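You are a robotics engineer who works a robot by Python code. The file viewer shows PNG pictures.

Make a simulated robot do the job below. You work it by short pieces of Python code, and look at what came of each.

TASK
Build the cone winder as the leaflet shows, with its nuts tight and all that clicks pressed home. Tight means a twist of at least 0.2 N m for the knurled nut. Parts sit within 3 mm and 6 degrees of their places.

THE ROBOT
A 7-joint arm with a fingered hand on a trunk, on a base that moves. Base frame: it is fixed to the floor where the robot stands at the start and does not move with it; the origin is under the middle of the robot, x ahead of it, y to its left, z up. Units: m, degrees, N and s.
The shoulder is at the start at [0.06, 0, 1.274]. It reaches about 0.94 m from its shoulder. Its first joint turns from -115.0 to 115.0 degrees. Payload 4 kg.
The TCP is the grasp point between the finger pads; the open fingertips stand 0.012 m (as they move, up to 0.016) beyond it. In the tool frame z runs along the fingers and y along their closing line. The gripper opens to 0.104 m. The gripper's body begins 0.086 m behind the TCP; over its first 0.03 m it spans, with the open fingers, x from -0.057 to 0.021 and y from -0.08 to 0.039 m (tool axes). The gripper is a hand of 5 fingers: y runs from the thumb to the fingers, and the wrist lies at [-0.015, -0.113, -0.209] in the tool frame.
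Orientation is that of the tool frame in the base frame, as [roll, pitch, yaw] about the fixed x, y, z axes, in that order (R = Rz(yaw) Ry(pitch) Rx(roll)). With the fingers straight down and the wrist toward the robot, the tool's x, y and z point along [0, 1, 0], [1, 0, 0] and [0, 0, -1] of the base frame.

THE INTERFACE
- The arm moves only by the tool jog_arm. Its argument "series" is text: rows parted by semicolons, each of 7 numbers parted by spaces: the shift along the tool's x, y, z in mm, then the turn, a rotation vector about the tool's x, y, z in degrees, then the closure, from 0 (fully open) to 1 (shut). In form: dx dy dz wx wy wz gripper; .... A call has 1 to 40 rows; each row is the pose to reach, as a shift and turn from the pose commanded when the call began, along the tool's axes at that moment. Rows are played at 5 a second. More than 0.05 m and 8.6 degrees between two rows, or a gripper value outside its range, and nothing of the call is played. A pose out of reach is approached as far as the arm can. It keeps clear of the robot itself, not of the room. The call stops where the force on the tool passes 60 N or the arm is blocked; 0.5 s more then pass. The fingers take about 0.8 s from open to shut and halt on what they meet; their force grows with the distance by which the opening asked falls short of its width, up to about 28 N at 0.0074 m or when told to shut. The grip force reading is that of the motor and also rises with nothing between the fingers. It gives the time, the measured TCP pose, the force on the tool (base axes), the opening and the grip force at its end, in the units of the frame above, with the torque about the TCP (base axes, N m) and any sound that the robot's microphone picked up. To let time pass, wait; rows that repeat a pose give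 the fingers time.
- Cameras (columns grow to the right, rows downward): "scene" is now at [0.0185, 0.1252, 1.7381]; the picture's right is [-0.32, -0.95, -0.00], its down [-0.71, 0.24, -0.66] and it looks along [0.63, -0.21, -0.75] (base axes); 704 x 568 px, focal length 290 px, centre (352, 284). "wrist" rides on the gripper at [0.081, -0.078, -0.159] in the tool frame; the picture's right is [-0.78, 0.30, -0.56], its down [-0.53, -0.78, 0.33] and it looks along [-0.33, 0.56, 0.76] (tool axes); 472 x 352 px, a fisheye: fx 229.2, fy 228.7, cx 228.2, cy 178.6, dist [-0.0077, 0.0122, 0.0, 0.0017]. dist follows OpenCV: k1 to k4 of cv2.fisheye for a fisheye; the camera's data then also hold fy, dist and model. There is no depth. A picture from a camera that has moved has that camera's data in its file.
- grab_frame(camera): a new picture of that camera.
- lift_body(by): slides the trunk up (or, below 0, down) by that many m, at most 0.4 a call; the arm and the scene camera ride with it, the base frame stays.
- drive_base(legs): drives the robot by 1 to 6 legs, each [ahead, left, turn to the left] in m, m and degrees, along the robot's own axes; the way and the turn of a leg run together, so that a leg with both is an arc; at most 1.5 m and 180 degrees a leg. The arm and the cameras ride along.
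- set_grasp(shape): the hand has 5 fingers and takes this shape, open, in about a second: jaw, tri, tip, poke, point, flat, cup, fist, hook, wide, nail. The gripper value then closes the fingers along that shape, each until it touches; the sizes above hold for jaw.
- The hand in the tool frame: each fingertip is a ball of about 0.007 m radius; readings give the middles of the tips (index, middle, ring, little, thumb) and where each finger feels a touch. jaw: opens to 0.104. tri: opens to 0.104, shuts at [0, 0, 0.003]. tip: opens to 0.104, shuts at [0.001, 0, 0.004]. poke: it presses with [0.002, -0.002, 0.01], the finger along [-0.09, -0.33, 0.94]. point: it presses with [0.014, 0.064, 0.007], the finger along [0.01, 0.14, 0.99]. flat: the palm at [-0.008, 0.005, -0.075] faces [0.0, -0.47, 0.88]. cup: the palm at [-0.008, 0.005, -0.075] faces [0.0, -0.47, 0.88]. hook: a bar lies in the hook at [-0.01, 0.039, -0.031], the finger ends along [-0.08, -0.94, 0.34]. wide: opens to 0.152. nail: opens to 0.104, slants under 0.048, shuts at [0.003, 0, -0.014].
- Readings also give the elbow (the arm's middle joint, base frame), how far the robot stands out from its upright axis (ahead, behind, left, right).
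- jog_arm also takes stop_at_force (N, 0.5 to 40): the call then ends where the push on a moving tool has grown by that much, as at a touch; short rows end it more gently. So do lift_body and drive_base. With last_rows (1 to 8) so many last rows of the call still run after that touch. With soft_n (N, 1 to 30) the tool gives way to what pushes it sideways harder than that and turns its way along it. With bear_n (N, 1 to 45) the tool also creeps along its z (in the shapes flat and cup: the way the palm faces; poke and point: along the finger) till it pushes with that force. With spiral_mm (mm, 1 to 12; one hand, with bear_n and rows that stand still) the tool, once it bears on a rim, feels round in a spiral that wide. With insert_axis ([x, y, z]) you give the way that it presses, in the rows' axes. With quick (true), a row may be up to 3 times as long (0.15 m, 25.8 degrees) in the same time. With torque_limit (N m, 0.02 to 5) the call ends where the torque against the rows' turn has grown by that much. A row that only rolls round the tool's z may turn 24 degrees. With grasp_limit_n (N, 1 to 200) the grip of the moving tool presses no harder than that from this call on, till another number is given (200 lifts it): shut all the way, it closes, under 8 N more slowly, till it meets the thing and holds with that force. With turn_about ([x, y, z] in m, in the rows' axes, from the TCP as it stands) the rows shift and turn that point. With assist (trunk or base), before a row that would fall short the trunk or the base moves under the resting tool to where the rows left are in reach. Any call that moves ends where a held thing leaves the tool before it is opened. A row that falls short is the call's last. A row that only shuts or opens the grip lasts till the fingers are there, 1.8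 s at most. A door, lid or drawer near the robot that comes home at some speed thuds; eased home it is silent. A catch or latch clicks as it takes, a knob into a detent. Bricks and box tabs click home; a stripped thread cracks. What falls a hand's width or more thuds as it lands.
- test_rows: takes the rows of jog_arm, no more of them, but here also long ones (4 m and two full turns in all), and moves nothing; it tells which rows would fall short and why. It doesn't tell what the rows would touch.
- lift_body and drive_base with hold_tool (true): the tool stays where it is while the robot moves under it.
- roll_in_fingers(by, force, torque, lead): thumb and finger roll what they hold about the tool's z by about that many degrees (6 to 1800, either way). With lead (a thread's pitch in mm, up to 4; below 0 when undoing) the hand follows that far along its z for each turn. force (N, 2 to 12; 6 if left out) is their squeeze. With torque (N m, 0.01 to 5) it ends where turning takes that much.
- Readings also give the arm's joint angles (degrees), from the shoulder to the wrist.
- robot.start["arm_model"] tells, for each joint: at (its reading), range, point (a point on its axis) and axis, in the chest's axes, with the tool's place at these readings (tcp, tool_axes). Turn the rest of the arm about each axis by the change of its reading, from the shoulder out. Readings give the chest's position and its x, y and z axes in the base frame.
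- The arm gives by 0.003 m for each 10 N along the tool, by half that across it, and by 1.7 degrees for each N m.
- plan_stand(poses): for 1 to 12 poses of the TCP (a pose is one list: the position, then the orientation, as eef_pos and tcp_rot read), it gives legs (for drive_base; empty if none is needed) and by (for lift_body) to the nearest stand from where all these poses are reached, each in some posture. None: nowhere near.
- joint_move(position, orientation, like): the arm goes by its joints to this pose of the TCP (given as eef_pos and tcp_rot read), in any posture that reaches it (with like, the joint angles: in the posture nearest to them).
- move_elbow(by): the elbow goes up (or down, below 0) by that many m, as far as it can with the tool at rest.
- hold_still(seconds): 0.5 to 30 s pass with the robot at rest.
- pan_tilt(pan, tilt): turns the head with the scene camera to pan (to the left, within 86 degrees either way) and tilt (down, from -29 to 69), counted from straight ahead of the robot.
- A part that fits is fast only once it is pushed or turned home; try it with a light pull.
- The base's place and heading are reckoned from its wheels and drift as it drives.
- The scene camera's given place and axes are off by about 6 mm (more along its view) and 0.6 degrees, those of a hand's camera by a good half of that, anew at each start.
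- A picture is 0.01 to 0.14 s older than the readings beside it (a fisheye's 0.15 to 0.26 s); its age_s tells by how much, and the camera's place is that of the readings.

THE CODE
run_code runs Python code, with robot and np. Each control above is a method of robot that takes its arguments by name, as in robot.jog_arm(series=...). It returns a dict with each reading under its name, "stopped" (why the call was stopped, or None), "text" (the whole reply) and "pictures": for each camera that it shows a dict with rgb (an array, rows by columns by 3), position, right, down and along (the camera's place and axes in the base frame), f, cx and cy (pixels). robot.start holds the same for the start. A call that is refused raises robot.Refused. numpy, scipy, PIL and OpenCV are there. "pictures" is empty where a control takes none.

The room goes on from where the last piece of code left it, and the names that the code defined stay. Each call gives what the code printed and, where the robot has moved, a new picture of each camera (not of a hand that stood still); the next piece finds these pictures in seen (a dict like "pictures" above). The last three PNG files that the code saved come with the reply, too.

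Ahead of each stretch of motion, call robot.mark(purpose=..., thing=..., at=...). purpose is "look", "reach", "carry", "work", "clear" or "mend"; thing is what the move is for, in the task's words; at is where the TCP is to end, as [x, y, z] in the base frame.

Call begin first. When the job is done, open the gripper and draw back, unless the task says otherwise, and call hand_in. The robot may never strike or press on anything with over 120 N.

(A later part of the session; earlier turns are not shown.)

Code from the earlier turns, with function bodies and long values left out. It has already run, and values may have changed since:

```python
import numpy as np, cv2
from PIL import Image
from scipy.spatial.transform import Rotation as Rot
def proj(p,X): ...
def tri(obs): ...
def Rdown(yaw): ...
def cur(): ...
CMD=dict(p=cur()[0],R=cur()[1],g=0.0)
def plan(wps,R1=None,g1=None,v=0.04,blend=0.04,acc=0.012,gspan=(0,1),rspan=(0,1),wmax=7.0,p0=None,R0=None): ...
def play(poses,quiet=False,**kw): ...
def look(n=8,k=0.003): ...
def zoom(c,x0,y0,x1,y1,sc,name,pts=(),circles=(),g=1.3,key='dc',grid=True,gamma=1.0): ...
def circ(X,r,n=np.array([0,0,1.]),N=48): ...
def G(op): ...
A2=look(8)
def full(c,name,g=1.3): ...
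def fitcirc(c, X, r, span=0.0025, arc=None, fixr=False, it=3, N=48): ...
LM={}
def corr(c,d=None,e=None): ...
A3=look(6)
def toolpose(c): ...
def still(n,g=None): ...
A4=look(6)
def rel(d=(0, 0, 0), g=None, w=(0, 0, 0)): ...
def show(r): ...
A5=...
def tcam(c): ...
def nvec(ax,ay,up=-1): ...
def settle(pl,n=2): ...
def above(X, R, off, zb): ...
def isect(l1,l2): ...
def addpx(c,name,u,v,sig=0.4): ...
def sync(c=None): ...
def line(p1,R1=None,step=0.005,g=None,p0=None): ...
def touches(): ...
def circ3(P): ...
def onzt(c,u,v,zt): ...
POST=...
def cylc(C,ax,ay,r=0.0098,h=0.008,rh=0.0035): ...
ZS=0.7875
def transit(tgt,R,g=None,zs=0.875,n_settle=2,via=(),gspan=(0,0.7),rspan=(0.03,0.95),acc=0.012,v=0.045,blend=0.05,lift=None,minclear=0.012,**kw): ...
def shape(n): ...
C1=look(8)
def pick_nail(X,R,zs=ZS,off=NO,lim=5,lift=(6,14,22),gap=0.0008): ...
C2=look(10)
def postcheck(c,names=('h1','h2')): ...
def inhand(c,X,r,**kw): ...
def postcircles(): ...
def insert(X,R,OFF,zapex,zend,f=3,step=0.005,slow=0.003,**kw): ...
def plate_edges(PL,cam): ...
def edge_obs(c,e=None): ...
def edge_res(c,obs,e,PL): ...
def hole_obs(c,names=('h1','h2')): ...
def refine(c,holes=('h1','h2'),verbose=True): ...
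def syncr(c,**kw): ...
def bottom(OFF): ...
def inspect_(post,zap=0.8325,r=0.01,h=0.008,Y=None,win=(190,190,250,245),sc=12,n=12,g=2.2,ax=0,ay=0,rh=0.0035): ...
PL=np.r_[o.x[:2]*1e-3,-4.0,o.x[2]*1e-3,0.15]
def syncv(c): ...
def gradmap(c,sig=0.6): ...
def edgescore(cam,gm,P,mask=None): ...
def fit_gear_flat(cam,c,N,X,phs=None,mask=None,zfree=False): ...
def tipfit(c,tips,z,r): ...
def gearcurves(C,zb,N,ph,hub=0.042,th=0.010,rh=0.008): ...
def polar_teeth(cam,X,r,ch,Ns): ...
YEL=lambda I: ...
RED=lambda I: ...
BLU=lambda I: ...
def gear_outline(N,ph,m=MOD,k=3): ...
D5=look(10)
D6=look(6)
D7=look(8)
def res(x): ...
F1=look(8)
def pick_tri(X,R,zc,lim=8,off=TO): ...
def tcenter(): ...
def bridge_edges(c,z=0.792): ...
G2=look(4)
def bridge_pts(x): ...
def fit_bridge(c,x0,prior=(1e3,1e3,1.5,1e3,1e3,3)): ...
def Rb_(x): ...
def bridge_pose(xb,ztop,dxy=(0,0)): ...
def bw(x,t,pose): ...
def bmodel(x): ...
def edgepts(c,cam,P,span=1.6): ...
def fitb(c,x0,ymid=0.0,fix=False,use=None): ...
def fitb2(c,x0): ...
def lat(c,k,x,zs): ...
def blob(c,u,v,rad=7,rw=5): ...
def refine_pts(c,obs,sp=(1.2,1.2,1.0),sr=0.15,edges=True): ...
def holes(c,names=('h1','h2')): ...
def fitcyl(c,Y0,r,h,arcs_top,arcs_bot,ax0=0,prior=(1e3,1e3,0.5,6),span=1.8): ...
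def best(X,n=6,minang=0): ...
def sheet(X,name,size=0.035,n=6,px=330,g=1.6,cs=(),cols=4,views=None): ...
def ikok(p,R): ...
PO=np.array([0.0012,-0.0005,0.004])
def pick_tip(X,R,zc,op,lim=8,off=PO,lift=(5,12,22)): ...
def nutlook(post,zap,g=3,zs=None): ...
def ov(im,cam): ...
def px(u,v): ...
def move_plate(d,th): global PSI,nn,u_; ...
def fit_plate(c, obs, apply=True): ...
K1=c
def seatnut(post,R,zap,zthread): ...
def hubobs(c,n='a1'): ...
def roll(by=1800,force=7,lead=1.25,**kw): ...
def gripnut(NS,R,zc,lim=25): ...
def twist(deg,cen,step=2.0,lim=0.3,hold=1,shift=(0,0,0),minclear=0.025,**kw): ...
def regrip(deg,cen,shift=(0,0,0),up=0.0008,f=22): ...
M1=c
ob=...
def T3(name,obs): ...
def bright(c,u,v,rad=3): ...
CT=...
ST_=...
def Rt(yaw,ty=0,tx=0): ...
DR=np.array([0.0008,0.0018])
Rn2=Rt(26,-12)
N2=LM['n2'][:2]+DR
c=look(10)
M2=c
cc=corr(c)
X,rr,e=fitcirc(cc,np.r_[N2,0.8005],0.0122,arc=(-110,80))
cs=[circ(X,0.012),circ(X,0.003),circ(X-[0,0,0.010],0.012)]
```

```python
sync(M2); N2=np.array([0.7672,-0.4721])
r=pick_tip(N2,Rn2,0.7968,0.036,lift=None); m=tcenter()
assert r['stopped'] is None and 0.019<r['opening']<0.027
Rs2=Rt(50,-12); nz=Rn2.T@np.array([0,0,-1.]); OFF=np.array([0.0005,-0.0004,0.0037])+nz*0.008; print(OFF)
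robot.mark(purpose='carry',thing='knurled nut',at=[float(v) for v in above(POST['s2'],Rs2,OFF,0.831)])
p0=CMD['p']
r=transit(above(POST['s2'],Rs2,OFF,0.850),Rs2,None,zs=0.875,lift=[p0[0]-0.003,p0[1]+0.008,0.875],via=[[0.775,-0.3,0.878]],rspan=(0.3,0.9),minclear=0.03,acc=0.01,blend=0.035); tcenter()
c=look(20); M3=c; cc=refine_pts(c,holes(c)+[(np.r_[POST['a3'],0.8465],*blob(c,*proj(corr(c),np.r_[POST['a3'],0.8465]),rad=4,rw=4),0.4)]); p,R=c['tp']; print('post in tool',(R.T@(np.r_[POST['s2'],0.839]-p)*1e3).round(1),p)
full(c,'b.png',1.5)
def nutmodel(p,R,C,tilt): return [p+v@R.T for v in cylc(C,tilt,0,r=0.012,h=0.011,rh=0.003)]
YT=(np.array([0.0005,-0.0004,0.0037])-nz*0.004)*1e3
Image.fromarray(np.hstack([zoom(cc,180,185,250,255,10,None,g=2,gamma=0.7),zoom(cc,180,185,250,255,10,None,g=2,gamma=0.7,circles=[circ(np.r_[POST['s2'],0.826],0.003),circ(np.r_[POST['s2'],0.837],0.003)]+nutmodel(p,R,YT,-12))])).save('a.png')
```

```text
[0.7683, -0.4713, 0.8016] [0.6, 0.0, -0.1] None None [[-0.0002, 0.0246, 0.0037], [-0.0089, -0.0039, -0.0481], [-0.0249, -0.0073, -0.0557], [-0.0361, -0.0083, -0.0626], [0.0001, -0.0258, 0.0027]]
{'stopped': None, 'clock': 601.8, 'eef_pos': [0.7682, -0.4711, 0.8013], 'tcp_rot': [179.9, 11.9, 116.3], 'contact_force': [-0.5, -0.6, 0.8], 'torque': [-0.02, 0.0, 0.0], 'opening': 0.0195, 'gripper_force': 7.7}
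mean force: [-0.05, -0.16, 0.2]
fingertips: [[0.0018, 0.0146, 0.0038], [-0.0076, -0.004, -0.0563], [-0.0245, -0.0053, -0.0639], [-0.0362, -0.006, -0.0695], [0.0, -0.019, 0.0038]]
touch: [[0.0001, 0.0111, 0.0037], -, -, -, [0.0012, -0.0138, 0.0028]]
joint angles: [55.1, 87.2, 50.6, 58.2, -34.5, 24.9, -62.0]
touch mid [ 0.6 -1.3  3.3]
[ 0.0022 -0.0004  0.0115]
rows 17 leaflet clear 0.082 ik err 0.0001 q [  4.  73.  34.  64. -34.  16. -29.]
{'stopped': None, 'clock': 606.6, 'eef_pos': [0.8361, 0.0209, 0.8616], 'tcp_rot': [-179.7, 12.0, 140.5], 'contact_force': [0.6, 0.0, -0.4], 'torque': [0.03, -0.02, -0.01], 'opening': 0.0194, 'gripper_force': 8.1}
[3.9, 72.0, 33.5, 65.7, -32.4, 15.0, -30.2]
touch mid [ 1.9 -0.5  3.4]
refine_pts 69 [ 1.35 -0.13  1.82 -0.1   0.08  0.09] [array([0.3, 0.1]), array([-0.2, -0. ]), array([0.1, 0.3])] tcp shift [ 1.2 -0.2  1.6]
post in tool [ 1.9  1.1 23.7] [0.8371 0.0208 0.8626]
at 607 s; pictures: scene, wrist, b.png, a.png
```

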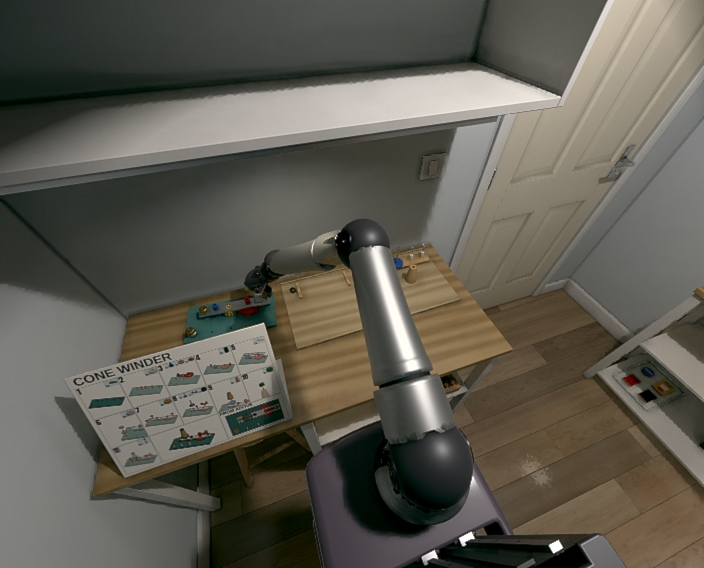

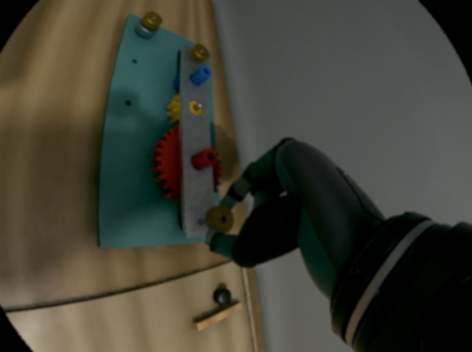

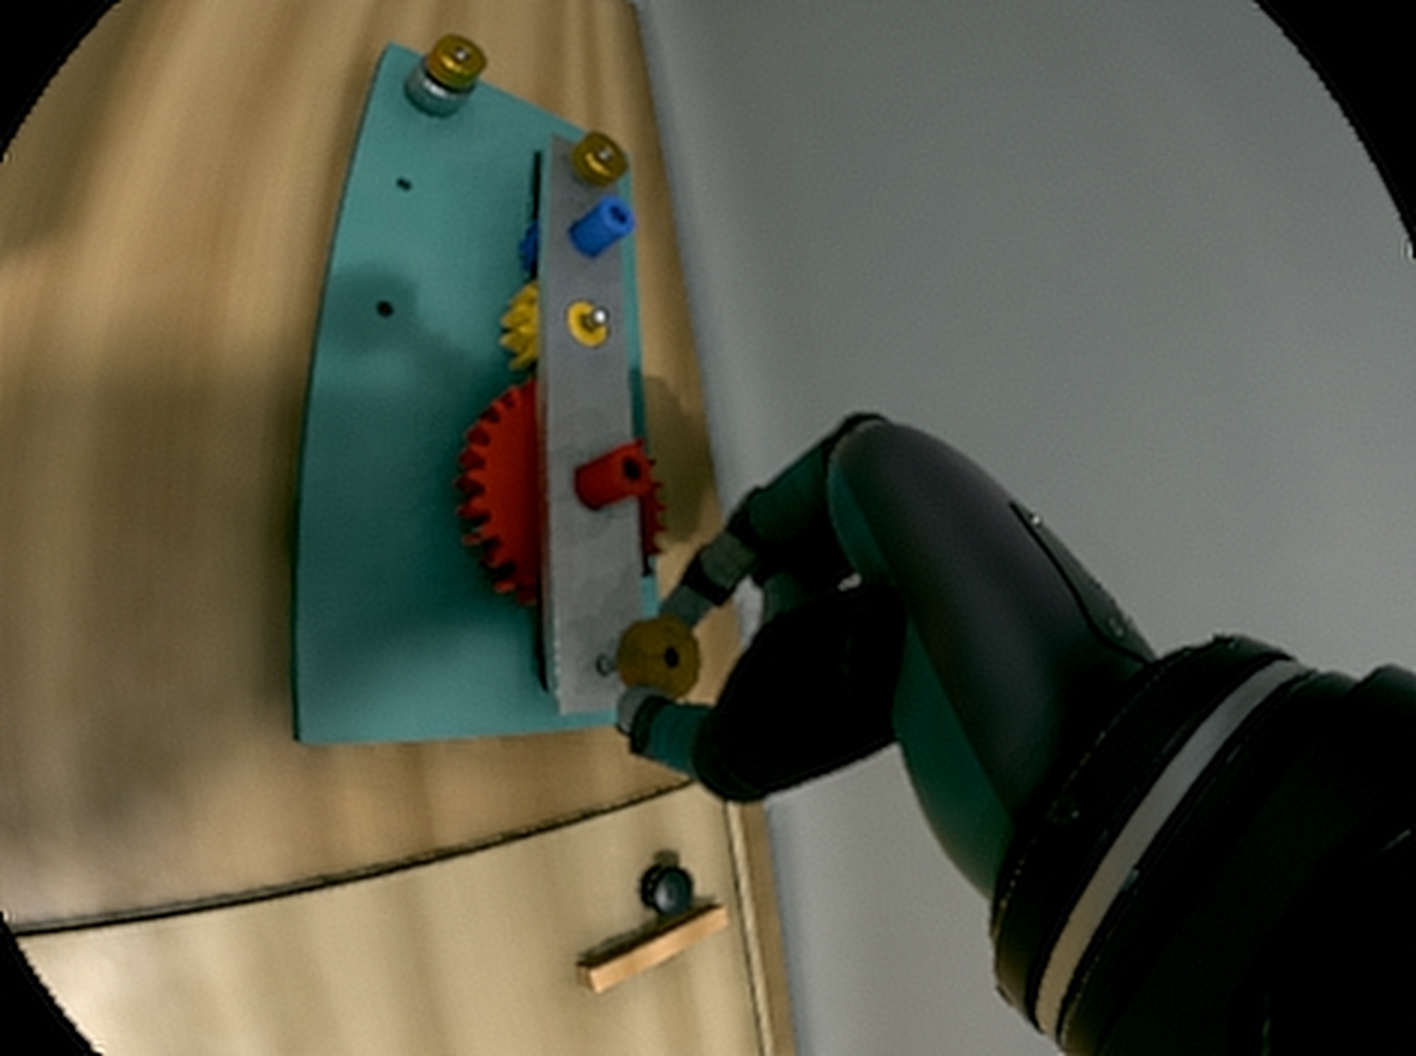

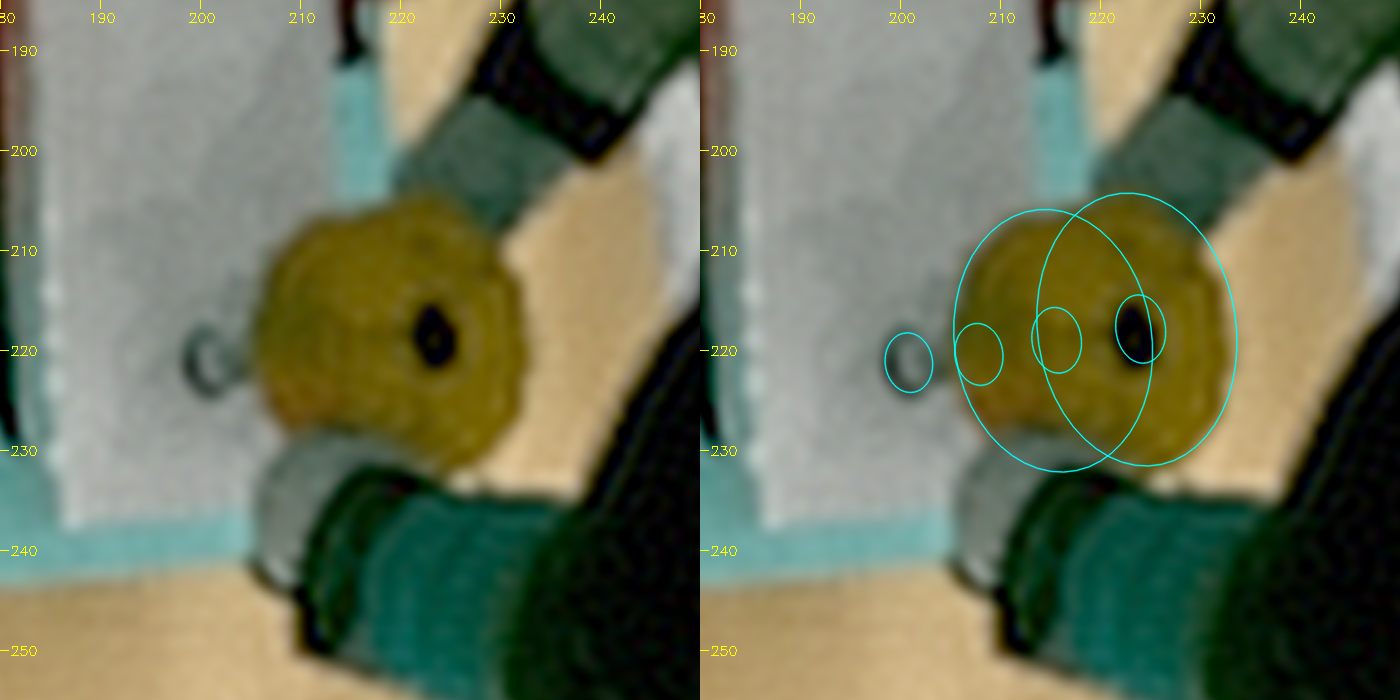

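```python
OFF=np.array([0.0024,-0.0009,0.0118])
def a3obs(c): X=np.r_[POST['a3'],0.8465]; return [(X,*blob(c,*proj(corr(c),X),rad=4,rw=4),0.4)]
def loc(extra=None,n=14):
    c=look(n); cc=refine_pts(c,holes(c)+(extra(c) if extra else [])); CMD['p'],CMD['R']=c['tp'][0].copy(),c['tp'][1].copy(); return c,cc
CMD['p'],CMD['R']=M3['tp'][0].copy(),M3['tp'][1].copy()
p1=above(POST['s2'],Rs2,OFF,0.8445)
r=play(settle(line(p1,Rs2,0.004),2),quiet=True)
M4,cc=loc(a3obs); err=CMD['p']+CMD['R']@OFF-np.r_[POST['s2'],0.8445]; print('err',(err*1e3).round(1))
p1=above(POST['s2'],Rs2,OFF,0.8435); p2=above(POST['s2'],Rs2,OFF,0.8315)
r=play([(p1,Rs2,1.0)]+line(p2,Rs2,0.002,p0=p1)+[(p2,Rs2,1.0)],stop_at_force=3.2); show(r); print('bottom',(cur()[0]+Rs2@OFF)[2])
c=look(14); M5=c; cc=refine_pts(c,holes(c)+a3obs(c)); p,R=c['tp']; print('err',((p+R@OFF-np.r_[POST['s2'],0.83])*1e3).round(1))
Image.fromarray(np.hstack([zoom(cc,180,185,250,255,10,None,g=2,gamma=0.7),zoom(cc,180,185,250,255,10,None,g=2,gamma=0.7,circles=[circ(np.r_[POST['s2'],0.826],0.003),circ(np.r_[POST['s2'],0.837],0.003)]+nutmodel(p,R,YT,-12))])).save('a.png')
```

```text
refine_pts 68 [-0.14  0.53  1.86 -0.15  0.06  0.05] [array([0.2, 0.1]), array([-0.4, -0.2]), array([-0.3,  0.2])] tcp shift [-0.3  0.3  1.7]
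err [ 0.2 -0.6  0.5]
{'stopped': "stopped in row 5: the force on the tool changed by as much as was asked; the commanded pose now lies on the row's line, as far along as the tool got", 'clock': 609.1, 'eef_pos': [0.8409, 0.0203, 0.8527], 'tcp_rot': [179.9, 11.7, 139.9], 'contact_force': [0.5, 0.4, 1.7], 'torque': [0.0, -0.01, 0.02], 'opening': 0.0195, 'gripper_force': 7.9}
fingertips: [[0.0018, 0.0146, 0.0038], [-0.0078, -0.0031, -0.0589], [-0.0252, -0.0049, -0.0664], [-0.0371, -0.0051, -0.0712], [0.0017, -0.019, 0.0029]]
touch: [[0.001, 0.0106, 0.0046], -, -, -, [0.0017, -0.0127, 0.0033]]
joint angles: [3.7, 73.4, 33.2, 64.6, -32.3, 14.4, -30.2]
stopped in row 5: the force on the tool changed by as much as was asked; the commanded pose now lies on the row's line, as far along as the tool got
bottom 0.8406588702533785
refine_pts 66 [-0.35  0.36  0.5  -0.06  0.01  0.11] [array([0. , 0.1]), array([-0.2, -0.1]), array([-0.1,  0.3])] tcp shift [-0.3  0.5  0.5]
err [-1.2  0.1 11.2]
at 609 s; pictures: scene, wrist, a.png
```

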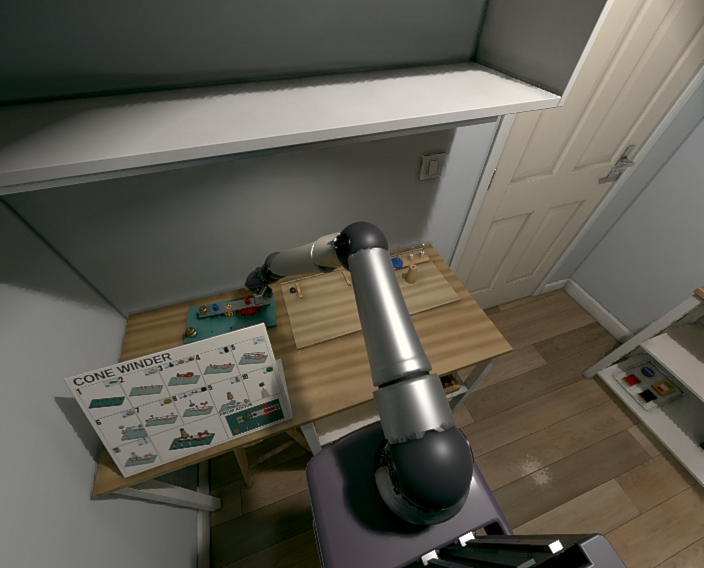

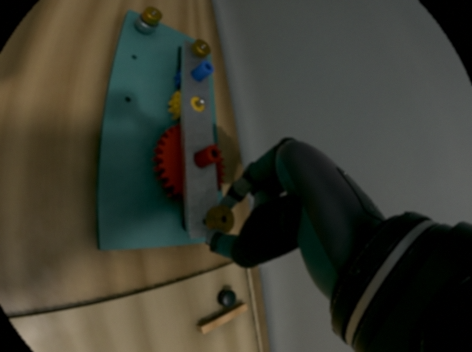

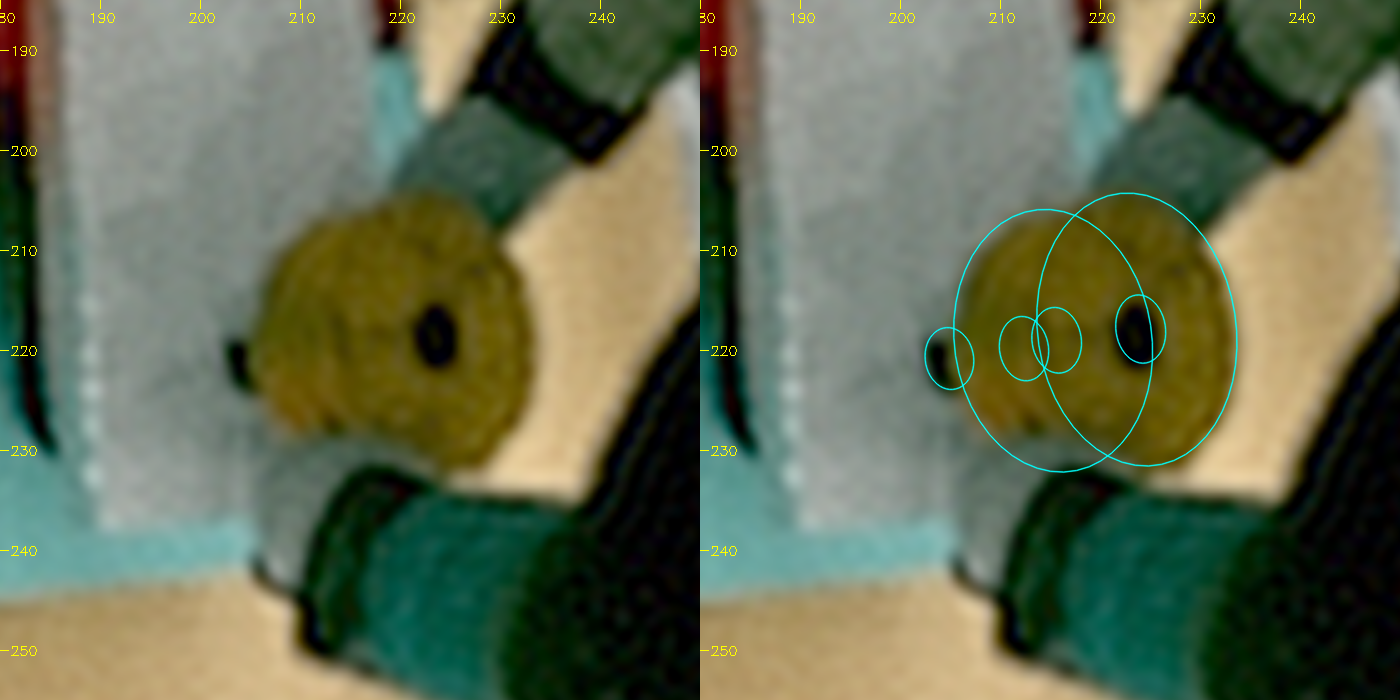

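```python
CMD['p']=M5['tp'][0].copy(); CMD['R']=Rs2; p0=CMD['p'].copy()
nzl=[float(v) for v in nz]
r=play([(p0+[0.0005,-0.0003,0],Rs2,1.0)]+[(p0+[0.001,-0.0006,0],Rs2,1.0)]*4,bear_n=3,insert_axis=nzl); show(r); CMD['R']=Rs2; print('bottom',(cur()[0]+Rs2@OFF)[2])
def s2look():
    c=look(14); cc=refine_pts(c,holes(c)+a3obs(c)); p,R=c['tp']; print('err',((p+R@OFF-np.r_[POST['s2'],0.83])*1e3).round(1))
    Image.fromarray(np.hstack([zoom(cc,180,185,250,255,10,None,g=2,gamma=0.7),zoom(cc,180,185,250,255,10,None,g=2,gamma=0.7,circles=[circ(np.r_[POST['s2'],0.826],0.003),circ(np.r_[POST['s2'],0.837],0.003)]+nutmodel(p,R,YT,-12))])).save('a.png'); return c
M6=s2look()
```

```text
{'stopped': None, 'clock': 610.4, 'eef_pos': [0.8409, 0.0183, 0.8527], 'tcp_rot': [179.9, 11.7, 139.9], 'contact_force': [-0.5, -0.1, 2.5], 'torque': [0.0, 0.0, 0.02], 'opening': 0.0194, 'gripper_force': 8.3}
mean force: [-1.13, -0.03, 2.84]
fingertips: [[0.0018, 0.0146, 0.0038], [-0.0078, -0.0031, -0.0589], [-0.0252, -0.0049, -0.0664], [-0.0371, -0.0051, -0.0712], [0.0017, -0.019, 0.0029]]
touch: [[0.0008, 0.0113, 0.0038], -, -, -, [0.0015, -0.0131, 0.0034]]
joint angles: [3.8, 73.7, 33.5, 64.1, -32.4, 14.8, -30.5]
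bottom 0.8406588702533785
refine_pts 66 [-0.26 -1.6   1.07 -0.05  0.02  0.17] [array([0.1, 0.2]), array([-0.1, -0. ]), array([-0.1,  0.2])] tcp shift [-0.3 -1.3  1. ]
err [-0.2 -0.2 11.2]
at 610 s; pictures: scene, wrist, a.png
```

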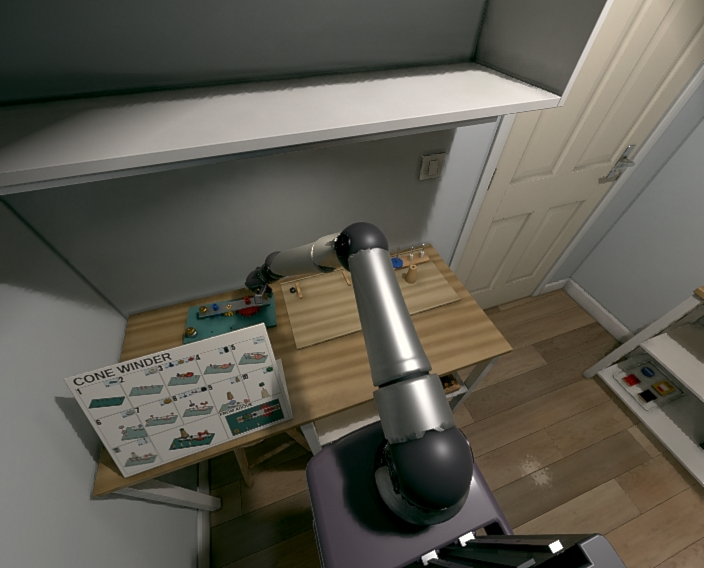

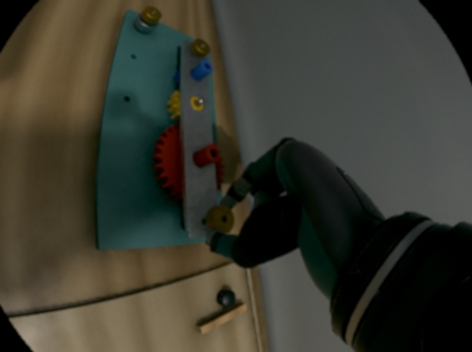

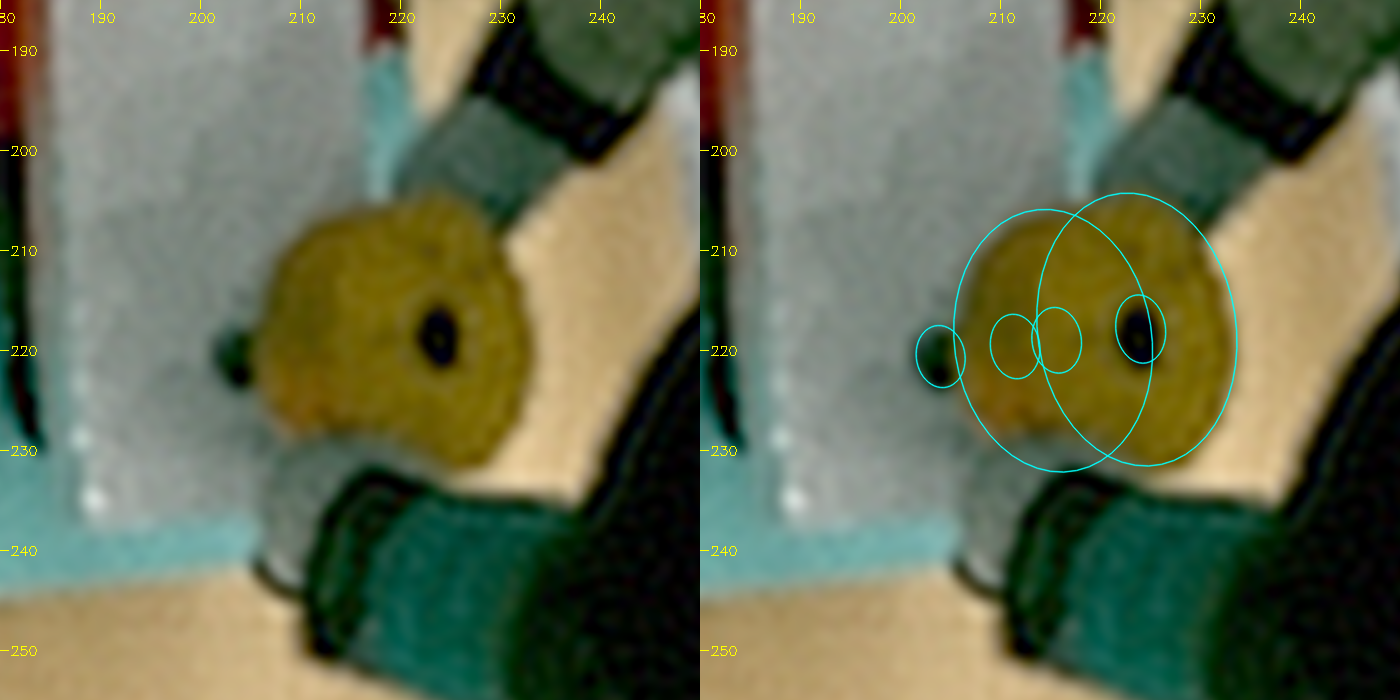

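```python
ims=[]
for v in (M3,M4,M5,M6):
    x,mm=fitcyl(v,YT,0.0121,0.0105,[(130,250)],[(-75,20)],ax0=-14,prior=(1e3,1e3,0.3,30),span=1.6)
    hu=blob(v,223.5,218.6,rad=2,rw=4); n_=nvec(x[3],0); print(x.round(2),np.round(hu,2),proj(tcam(v),x[:3]*1e-3).round(2),'bottom',(x[:3]-n_*12).round(1))
    ims.append(zoom(tcam(v),200,200,238,238,9,None,g=2.5,gamma=0.8,pts=np.vstack(mm)))
Image.fromarray(np.vstack([np.hstack(ims),np.hstack([zoom(tcam(v),200,200,238,238,9,None,g=3.2,gamma=1.3) for v in (M3,M4,M5,M6)])])).save('a.png')
```

```text
[ -0.33  -1.49  -0.21 -14.71] [223.32 218.7 ] [223.66 218.93] bottom [ 2.7 -1.5 11.4]
[ -0.26  -1.38  -0.22 -14.53] [223.31 218.69] [223.63 218.77] bottom [ 2.8 -1.4 11.4]
[-0.23 -1.58 -0.24 -9.55] [223.53 218.71] [223.55 218.96] bottom [ 1.8 -1.6 11.6]
[ -0.74  -1.71  -0.22 -13.78] [223.8  218.71] [223.95 219.36] bottom [ 2.1 -1.7 11.4]
at 610 s; pictures: a.png
```

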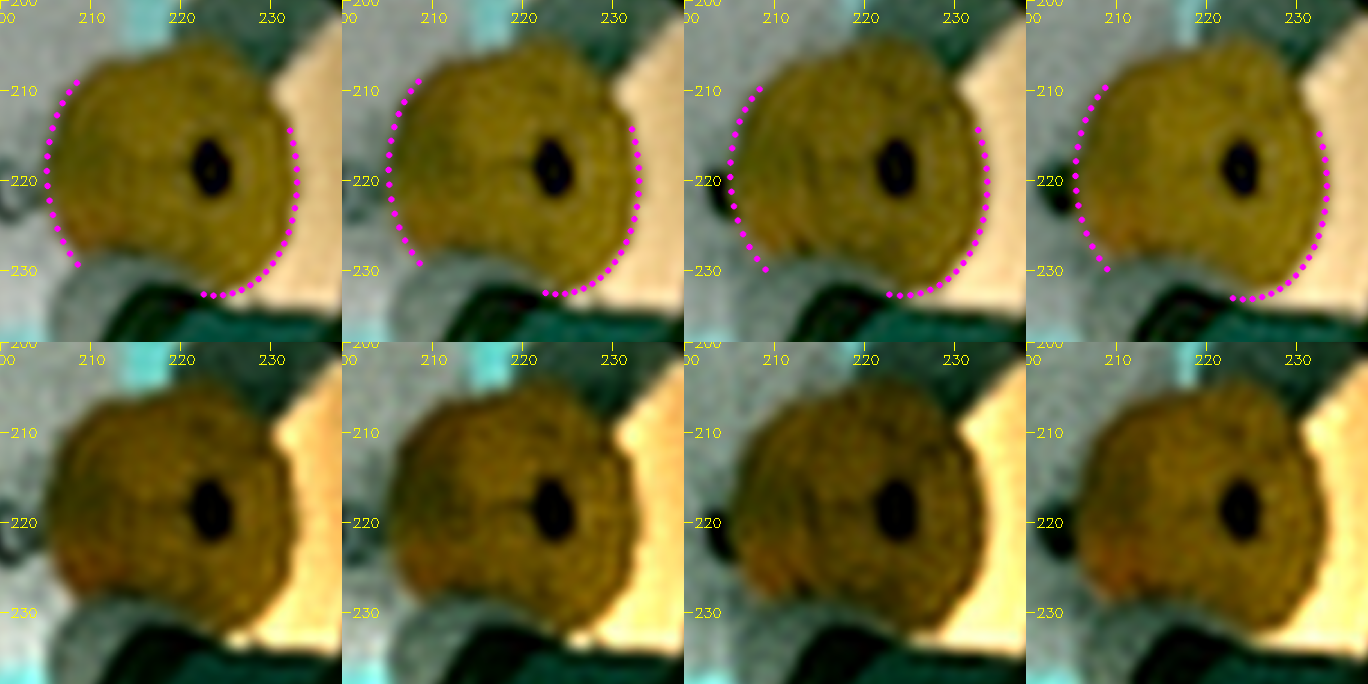

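```python
CMD['p']=M6['tp'][0].copy(); CMD['R']=Rs2; C=CMD['p']+Rs2@OFF
pl=[]
for a in (2,4,6,8,8,8):
    R=Rot.from_rotvec([0,0,-np.radians(a)]).as_matrix()@Rs2; pl.append((C-R@OFF,R,1.0))
r=play(pl,bear_n=4.5,insert_axis=nzl); show(r); CMD['R']=R; print('bottom',(cur()[0]+R@OFF)[2])
M7=s2look()
```

```text
{'stopped': None, 'clock': 612.0, 'eef_pos': [0.842, 0.019, 0.8461], 'tcp_rot': [-179.7, 11.7, 132.1], 'contact_force': [1.6, 1.9, 0.8], 'torque': [-0.05, 0.0, -0.05], 'opening': 0.0191, 'gripper_force': 8.1}
mean force: [1.76, 0.87, 0.43]
fingertips: [[0.0014, 0.0157, 0.004], [-0.0078, -0.0031, -0.0589], [-0.0252, -0.0049, -0.0664], [-0.0371, -0.0051, -0.0712], [0.0006, -0.0185, 0.0031]]
touch: [[0.0013, 0.0113, 0.0039], -, -, -, [0.001, -0.0124, 0.0028]]
joint angles: [-2.9, 71.0, 22.4, 65.4, -29.1, 10.2, -18.4]
bottom 0.8340588702533784
refine_pts 61 [ 0.05 -0.31  2.16 -0.15  0.05  0.07] [array([ 0.3, -0. ]), array([-0.2, -0.1]), array([-0. ,  0.4])] tcp shift [-0.  -0.5  2.1]
err [ 0.2 -0.6  5.9]
at 612 s; pictures: scene, wrist, a.png
```

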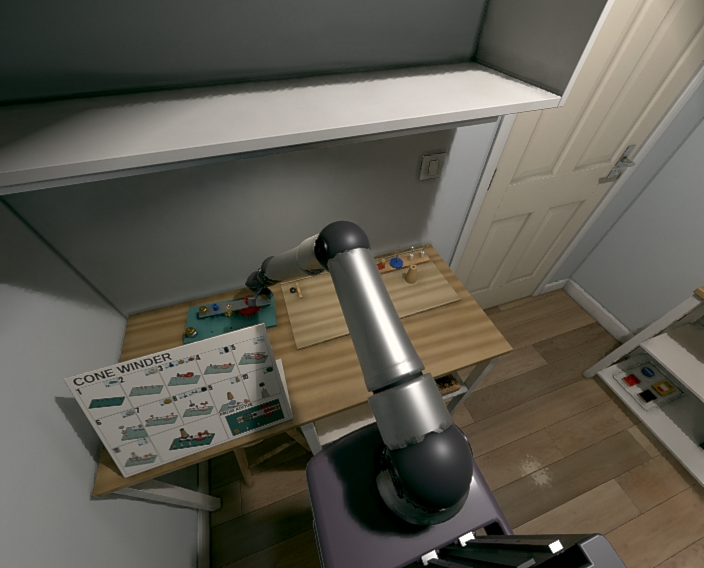

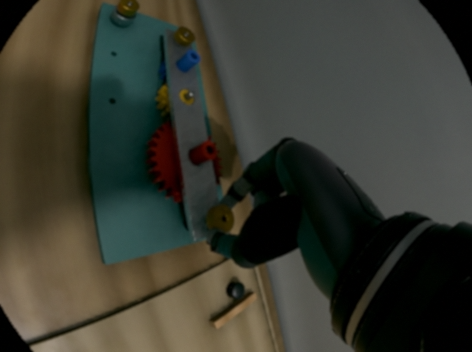

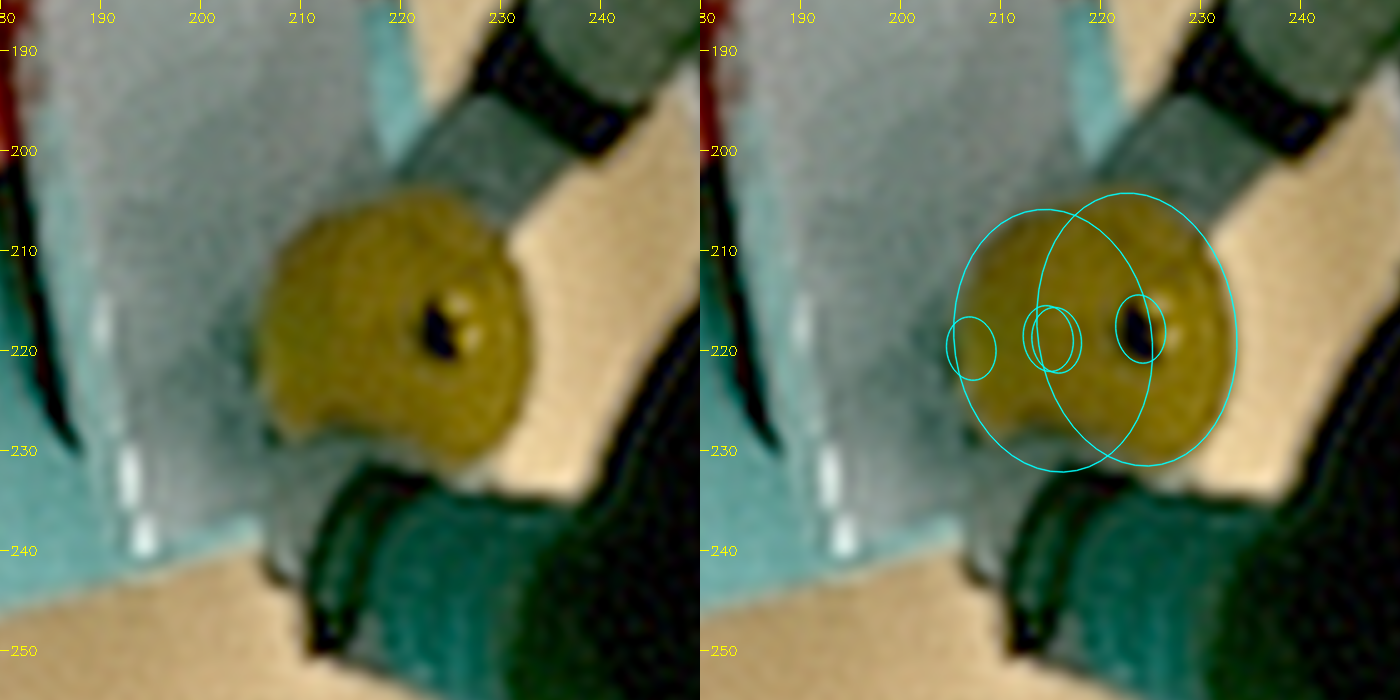

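```python
robot.mark(purpose='work',thing='knurled nut',at=[0.840,0.020,0.839])
CMD['p'],CMD['R']=M7['tp'][0].copy(),M7['tp'][1].copy(); R50=Rdown(50); NC=np.array([0.0004,-0.0005,0.0])
tgt=above(POST['s2'],R50,NC,0.843)
pl=[(CMD['p'].copy(),CMD['R'].copy(),G(0.033))]; CMD['g']=G(0.033); pl+=plan([tgt],R50,G(0.033),wmax=5)
r=play(settle(pl,2)); show(r)
def nutlook2(post,zap=0.839,g=2):
    c=look(16); cc=refine_pts(c,holes(c)+a3obs(c)); p,R=c['tp']; print('post in tool',(R.T@(np.r_[POST[post],zap]-p)*1e3).round(1),p)
    Image.fromarray(np.hstack([zoom(cc,185,185,255,255,10,None,g=g,gamma=0.7),zoom(cc,185,185,255,255,10,None,g=g,gamma=0.7,circles=[p+v@R.T for v in cylc([0.5,-0.5,0],0,0,r=0.0122,h=0.012,rh=0.003)])])).save('a.png'); return c
M8=nutlook2('s2')
```

```text
{'stopped': None, 'clock': 614.4, 'eef_pos': [0.8414, 0.0194, 0.8408], 'tcp_rot': [180.0, 0.1, 140.0], 'contact_force': [0.2, -0.4, 1.2], 'torque': [-0.01, -0.02, -0.02], 'opening': 0.0359, 'gripper_force': 0.0}
mean force: [0.37, 0.07, 0.35]
fingertips: [[-0.0003, 0.024, 0.0044], [-0.0083, -0.0039, -0.0469], [-0.0248, -0.0065, -0.0549], [-0.0365, -0.0087, -0.0608], [0.0005, -0.0233, 0.0027]]
joint angles: [9.1, 82.0, 45.7, 54.6, -27.9, 28.1, -40.1]
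refine_pts 48 [-0.07  0.23  1.   -0.03  0.04  0.05] [array([0.1, 0.1]), array([-0.3,  0.1]), array([ 0.1, -0.4])] tcp shift [-0.2  0.2  0.9]
post in tool [ 1.  -0.9  1.9] [0.8414 0.0197 0.8409]
at 614 s; pictures: scene, wrist, a.png
```

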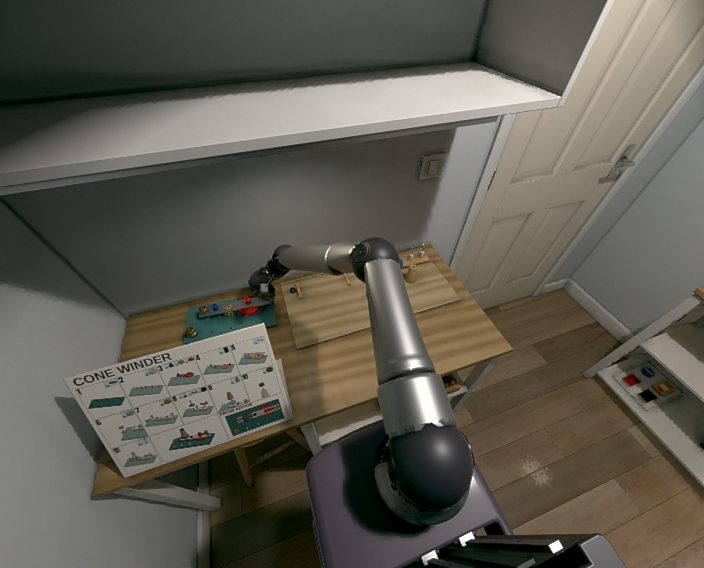

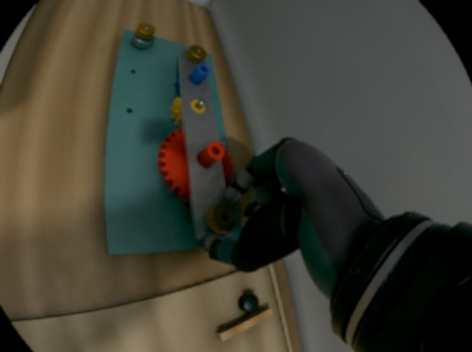

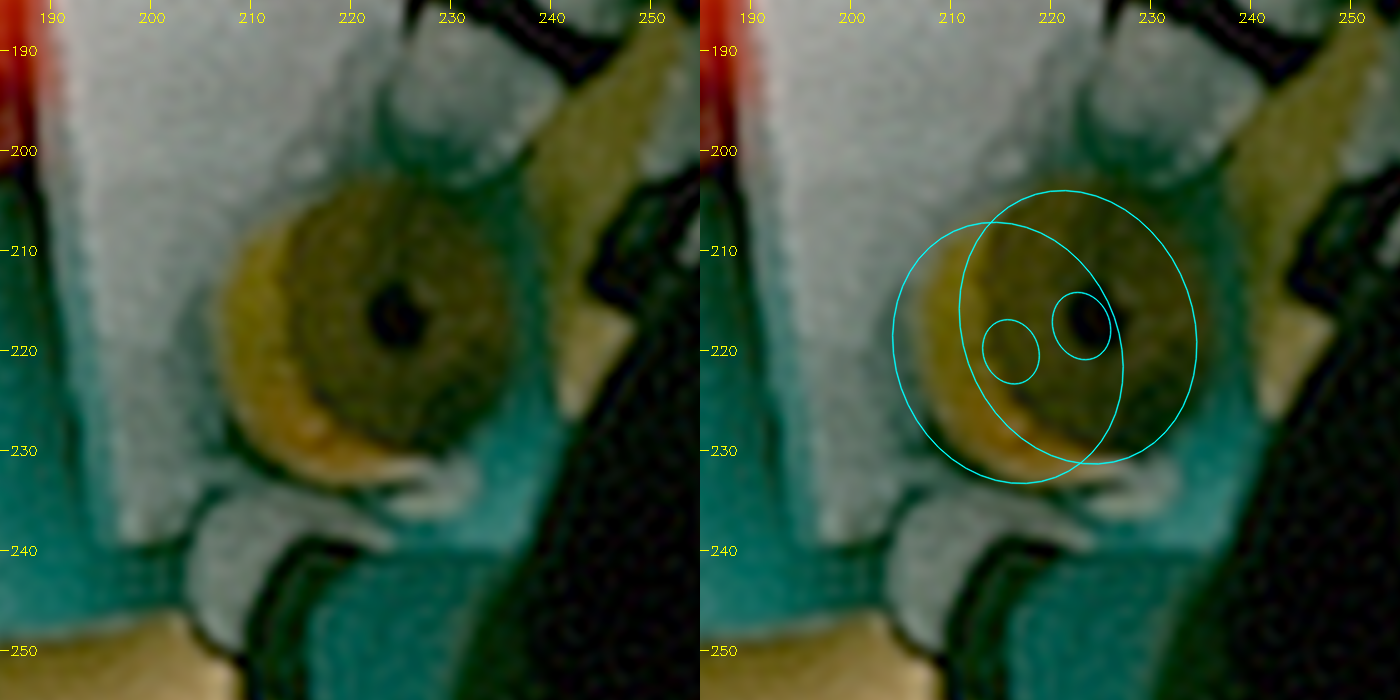

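```python
sync(M8); CMD['R']=R50
r=play([rel((0.3,-0.2,-2.5))],grasp_limit_n=12,quiet=True)
r=roll(by=1080,force=10,lead=1.25,torque=0.09)
M9=nutlook2('s2')
```

```text
clock: 669.2
eef_pos: [0.8412, 0.0197, 0.8414]
tcp_rot: [179.9, 0.2, 139.8]
contact_force: [-0.9, -0.3, 0.6]
mean force: [0.35, 0.22, -0.01]
torque: [-0.02, -0.01, -0.02]
opening: 0.0318
gripper_force: 0.0
shape: tip
fingertips: [[0.0035, 0.022, 0.004], [-0.0089, -0.0029, -0.0507], [-0.0252, -0.0069, -0.059], [-0.0374, -0.0083, -0.0638], [-0.0037, -0.0203, 0.0025]]
joint angles: [9.1, 82.1, 45.7, 54.7, -27.9, 28.0, -40.1]
elbow: [0.5099, -0.2267, 1.221]
trunk travel left (down, up): [-0.752, 0.238]
robot x, y, heading: [0.1084, -0.1515, -3.0]
stands out: [0.782, 0.276, 0.276, 0.276]
chest position: [0.1142, -0.1493, 1.1726]
chest axes: [[0.9983, -0.0581, -0.0024], [0.0581, 0.9983, -0.0008], [0.0024, 0.0006, 1.0]]
head pan, tilt: [-18.8, 48.4]
fingers rolled: 1069.0
strokes: 26
stopped: the twist at the wrist rose to the torque asked for
refine_pts 47 [ 0.08 -0.05  1.43 -0.04  0.07  0.05] [array([0.1, 0. ]), array([-0.3,  0.2]), array([ 0.2, -0.3])] tcp shift [-0.1 -0.1  1.3]
post in tool [ 0.5 -0.1  0.9] [0.8404 0.0194 0.8399]
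at 669 s; pictures: scene, wrist, a.png
```

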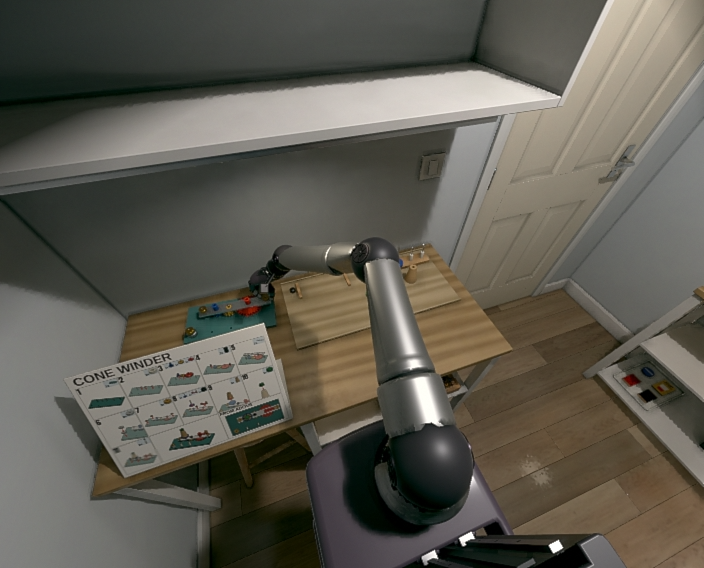

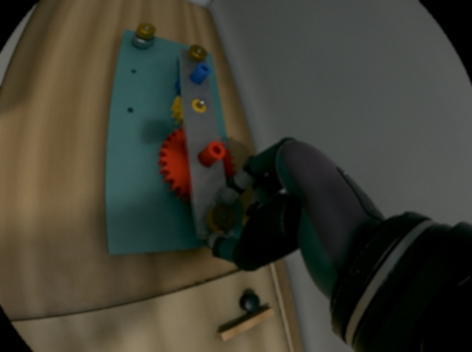

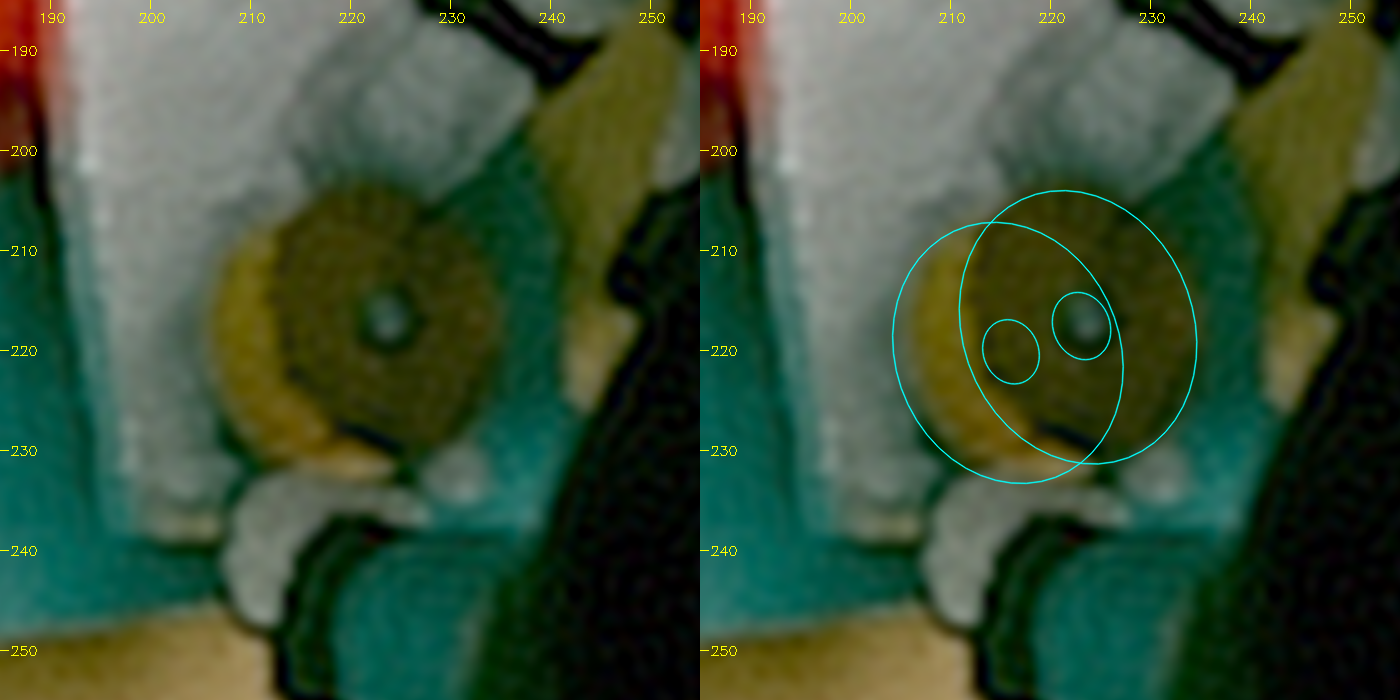

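```python
CMD['R']=R50
r=play([rel((0.3,0.3,0),G(0.032))]+[rel((0.3,0.3,0),1.0)]*2,grasp_limit_n=8,quiet=True); m=tcenter(); print(r['touch'])
assert abs(m[0])<0.0013
r=play(still(1),grasp_limit_n=24,quiet=True); m=tcenter(); print(r['touch'],r['contact_force'],r['torque'])
assert abs(m[0])<0.0018
r=twist(95,(0.0002,-0.0006),step=3.0,lim=0.28)
M10=nutlook2('s2')
```

```text
touch mid [0.1 0.4 3.1]
[[0.0015, 0.0131, 0.0041], None, None, None, [-0.0013, -0.0123, 0.0021]]
touch mid [0.2 0.7 2.8]
[[0.0003, 0.013, 0.0036], None, None, None, [0.0002, -0.0116, 0.0021]] [0.5, -0.3, -0.7] [-0.01, -0.02, -0.07]
rows 32 leaflet clear 0.037 ik err 0.0000 q [-42.  82. -41.  49.   6.  43.  76.]
{'stopped': 'stopped in row 33: the torque grew by the amount asked; the commanded pose is now the measured one', 'clock': 680.3, 'eef_pos': [0.8401, 0.0206, 0.8397], 'tcp_rot': [179.9, 0.2, 47.3], 'contact_force': [-1.2, -0.6, -0.3], 'torque': [-0.03, -0.04, 0.25], 'opening': 0.0187, 'gripper_force': 24.5}
fingertips: [[0.0026, 0.0158, 0.0043], [-0.0079, -0.0023, -0.0591], [-0.025, -0.0042, -0.065], [-0.0372, -0.0057, -0.0708], [0.0015, -0.0157, 0.0024]]
touch: [[0.002, 0.0131, 0.004], -, -, -, [0.0018, -0.0113, 0.0023]]
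joint angles: [-42.5, 82.0, -40.9, 50.5, 6.3, 41.3, 73.9]
stopped in row 33: the torque grew by the amount asked; the commanded pose is now the measured one
refine_pts 44 [-0.64 -0.71 -0.77 -0.25  0.15 -0.37] [array([ 1.7, -4.3]), array([-1.2,  0.4]), array([-0. , -0.9])] tcp shift [-1.8 -1.5 -0.3]
post in tool [ 1.1 -0.5  0.5] [0.8396 0.0186 0.8395]
at 680 s; pictures: scene, wrist, a.png
```

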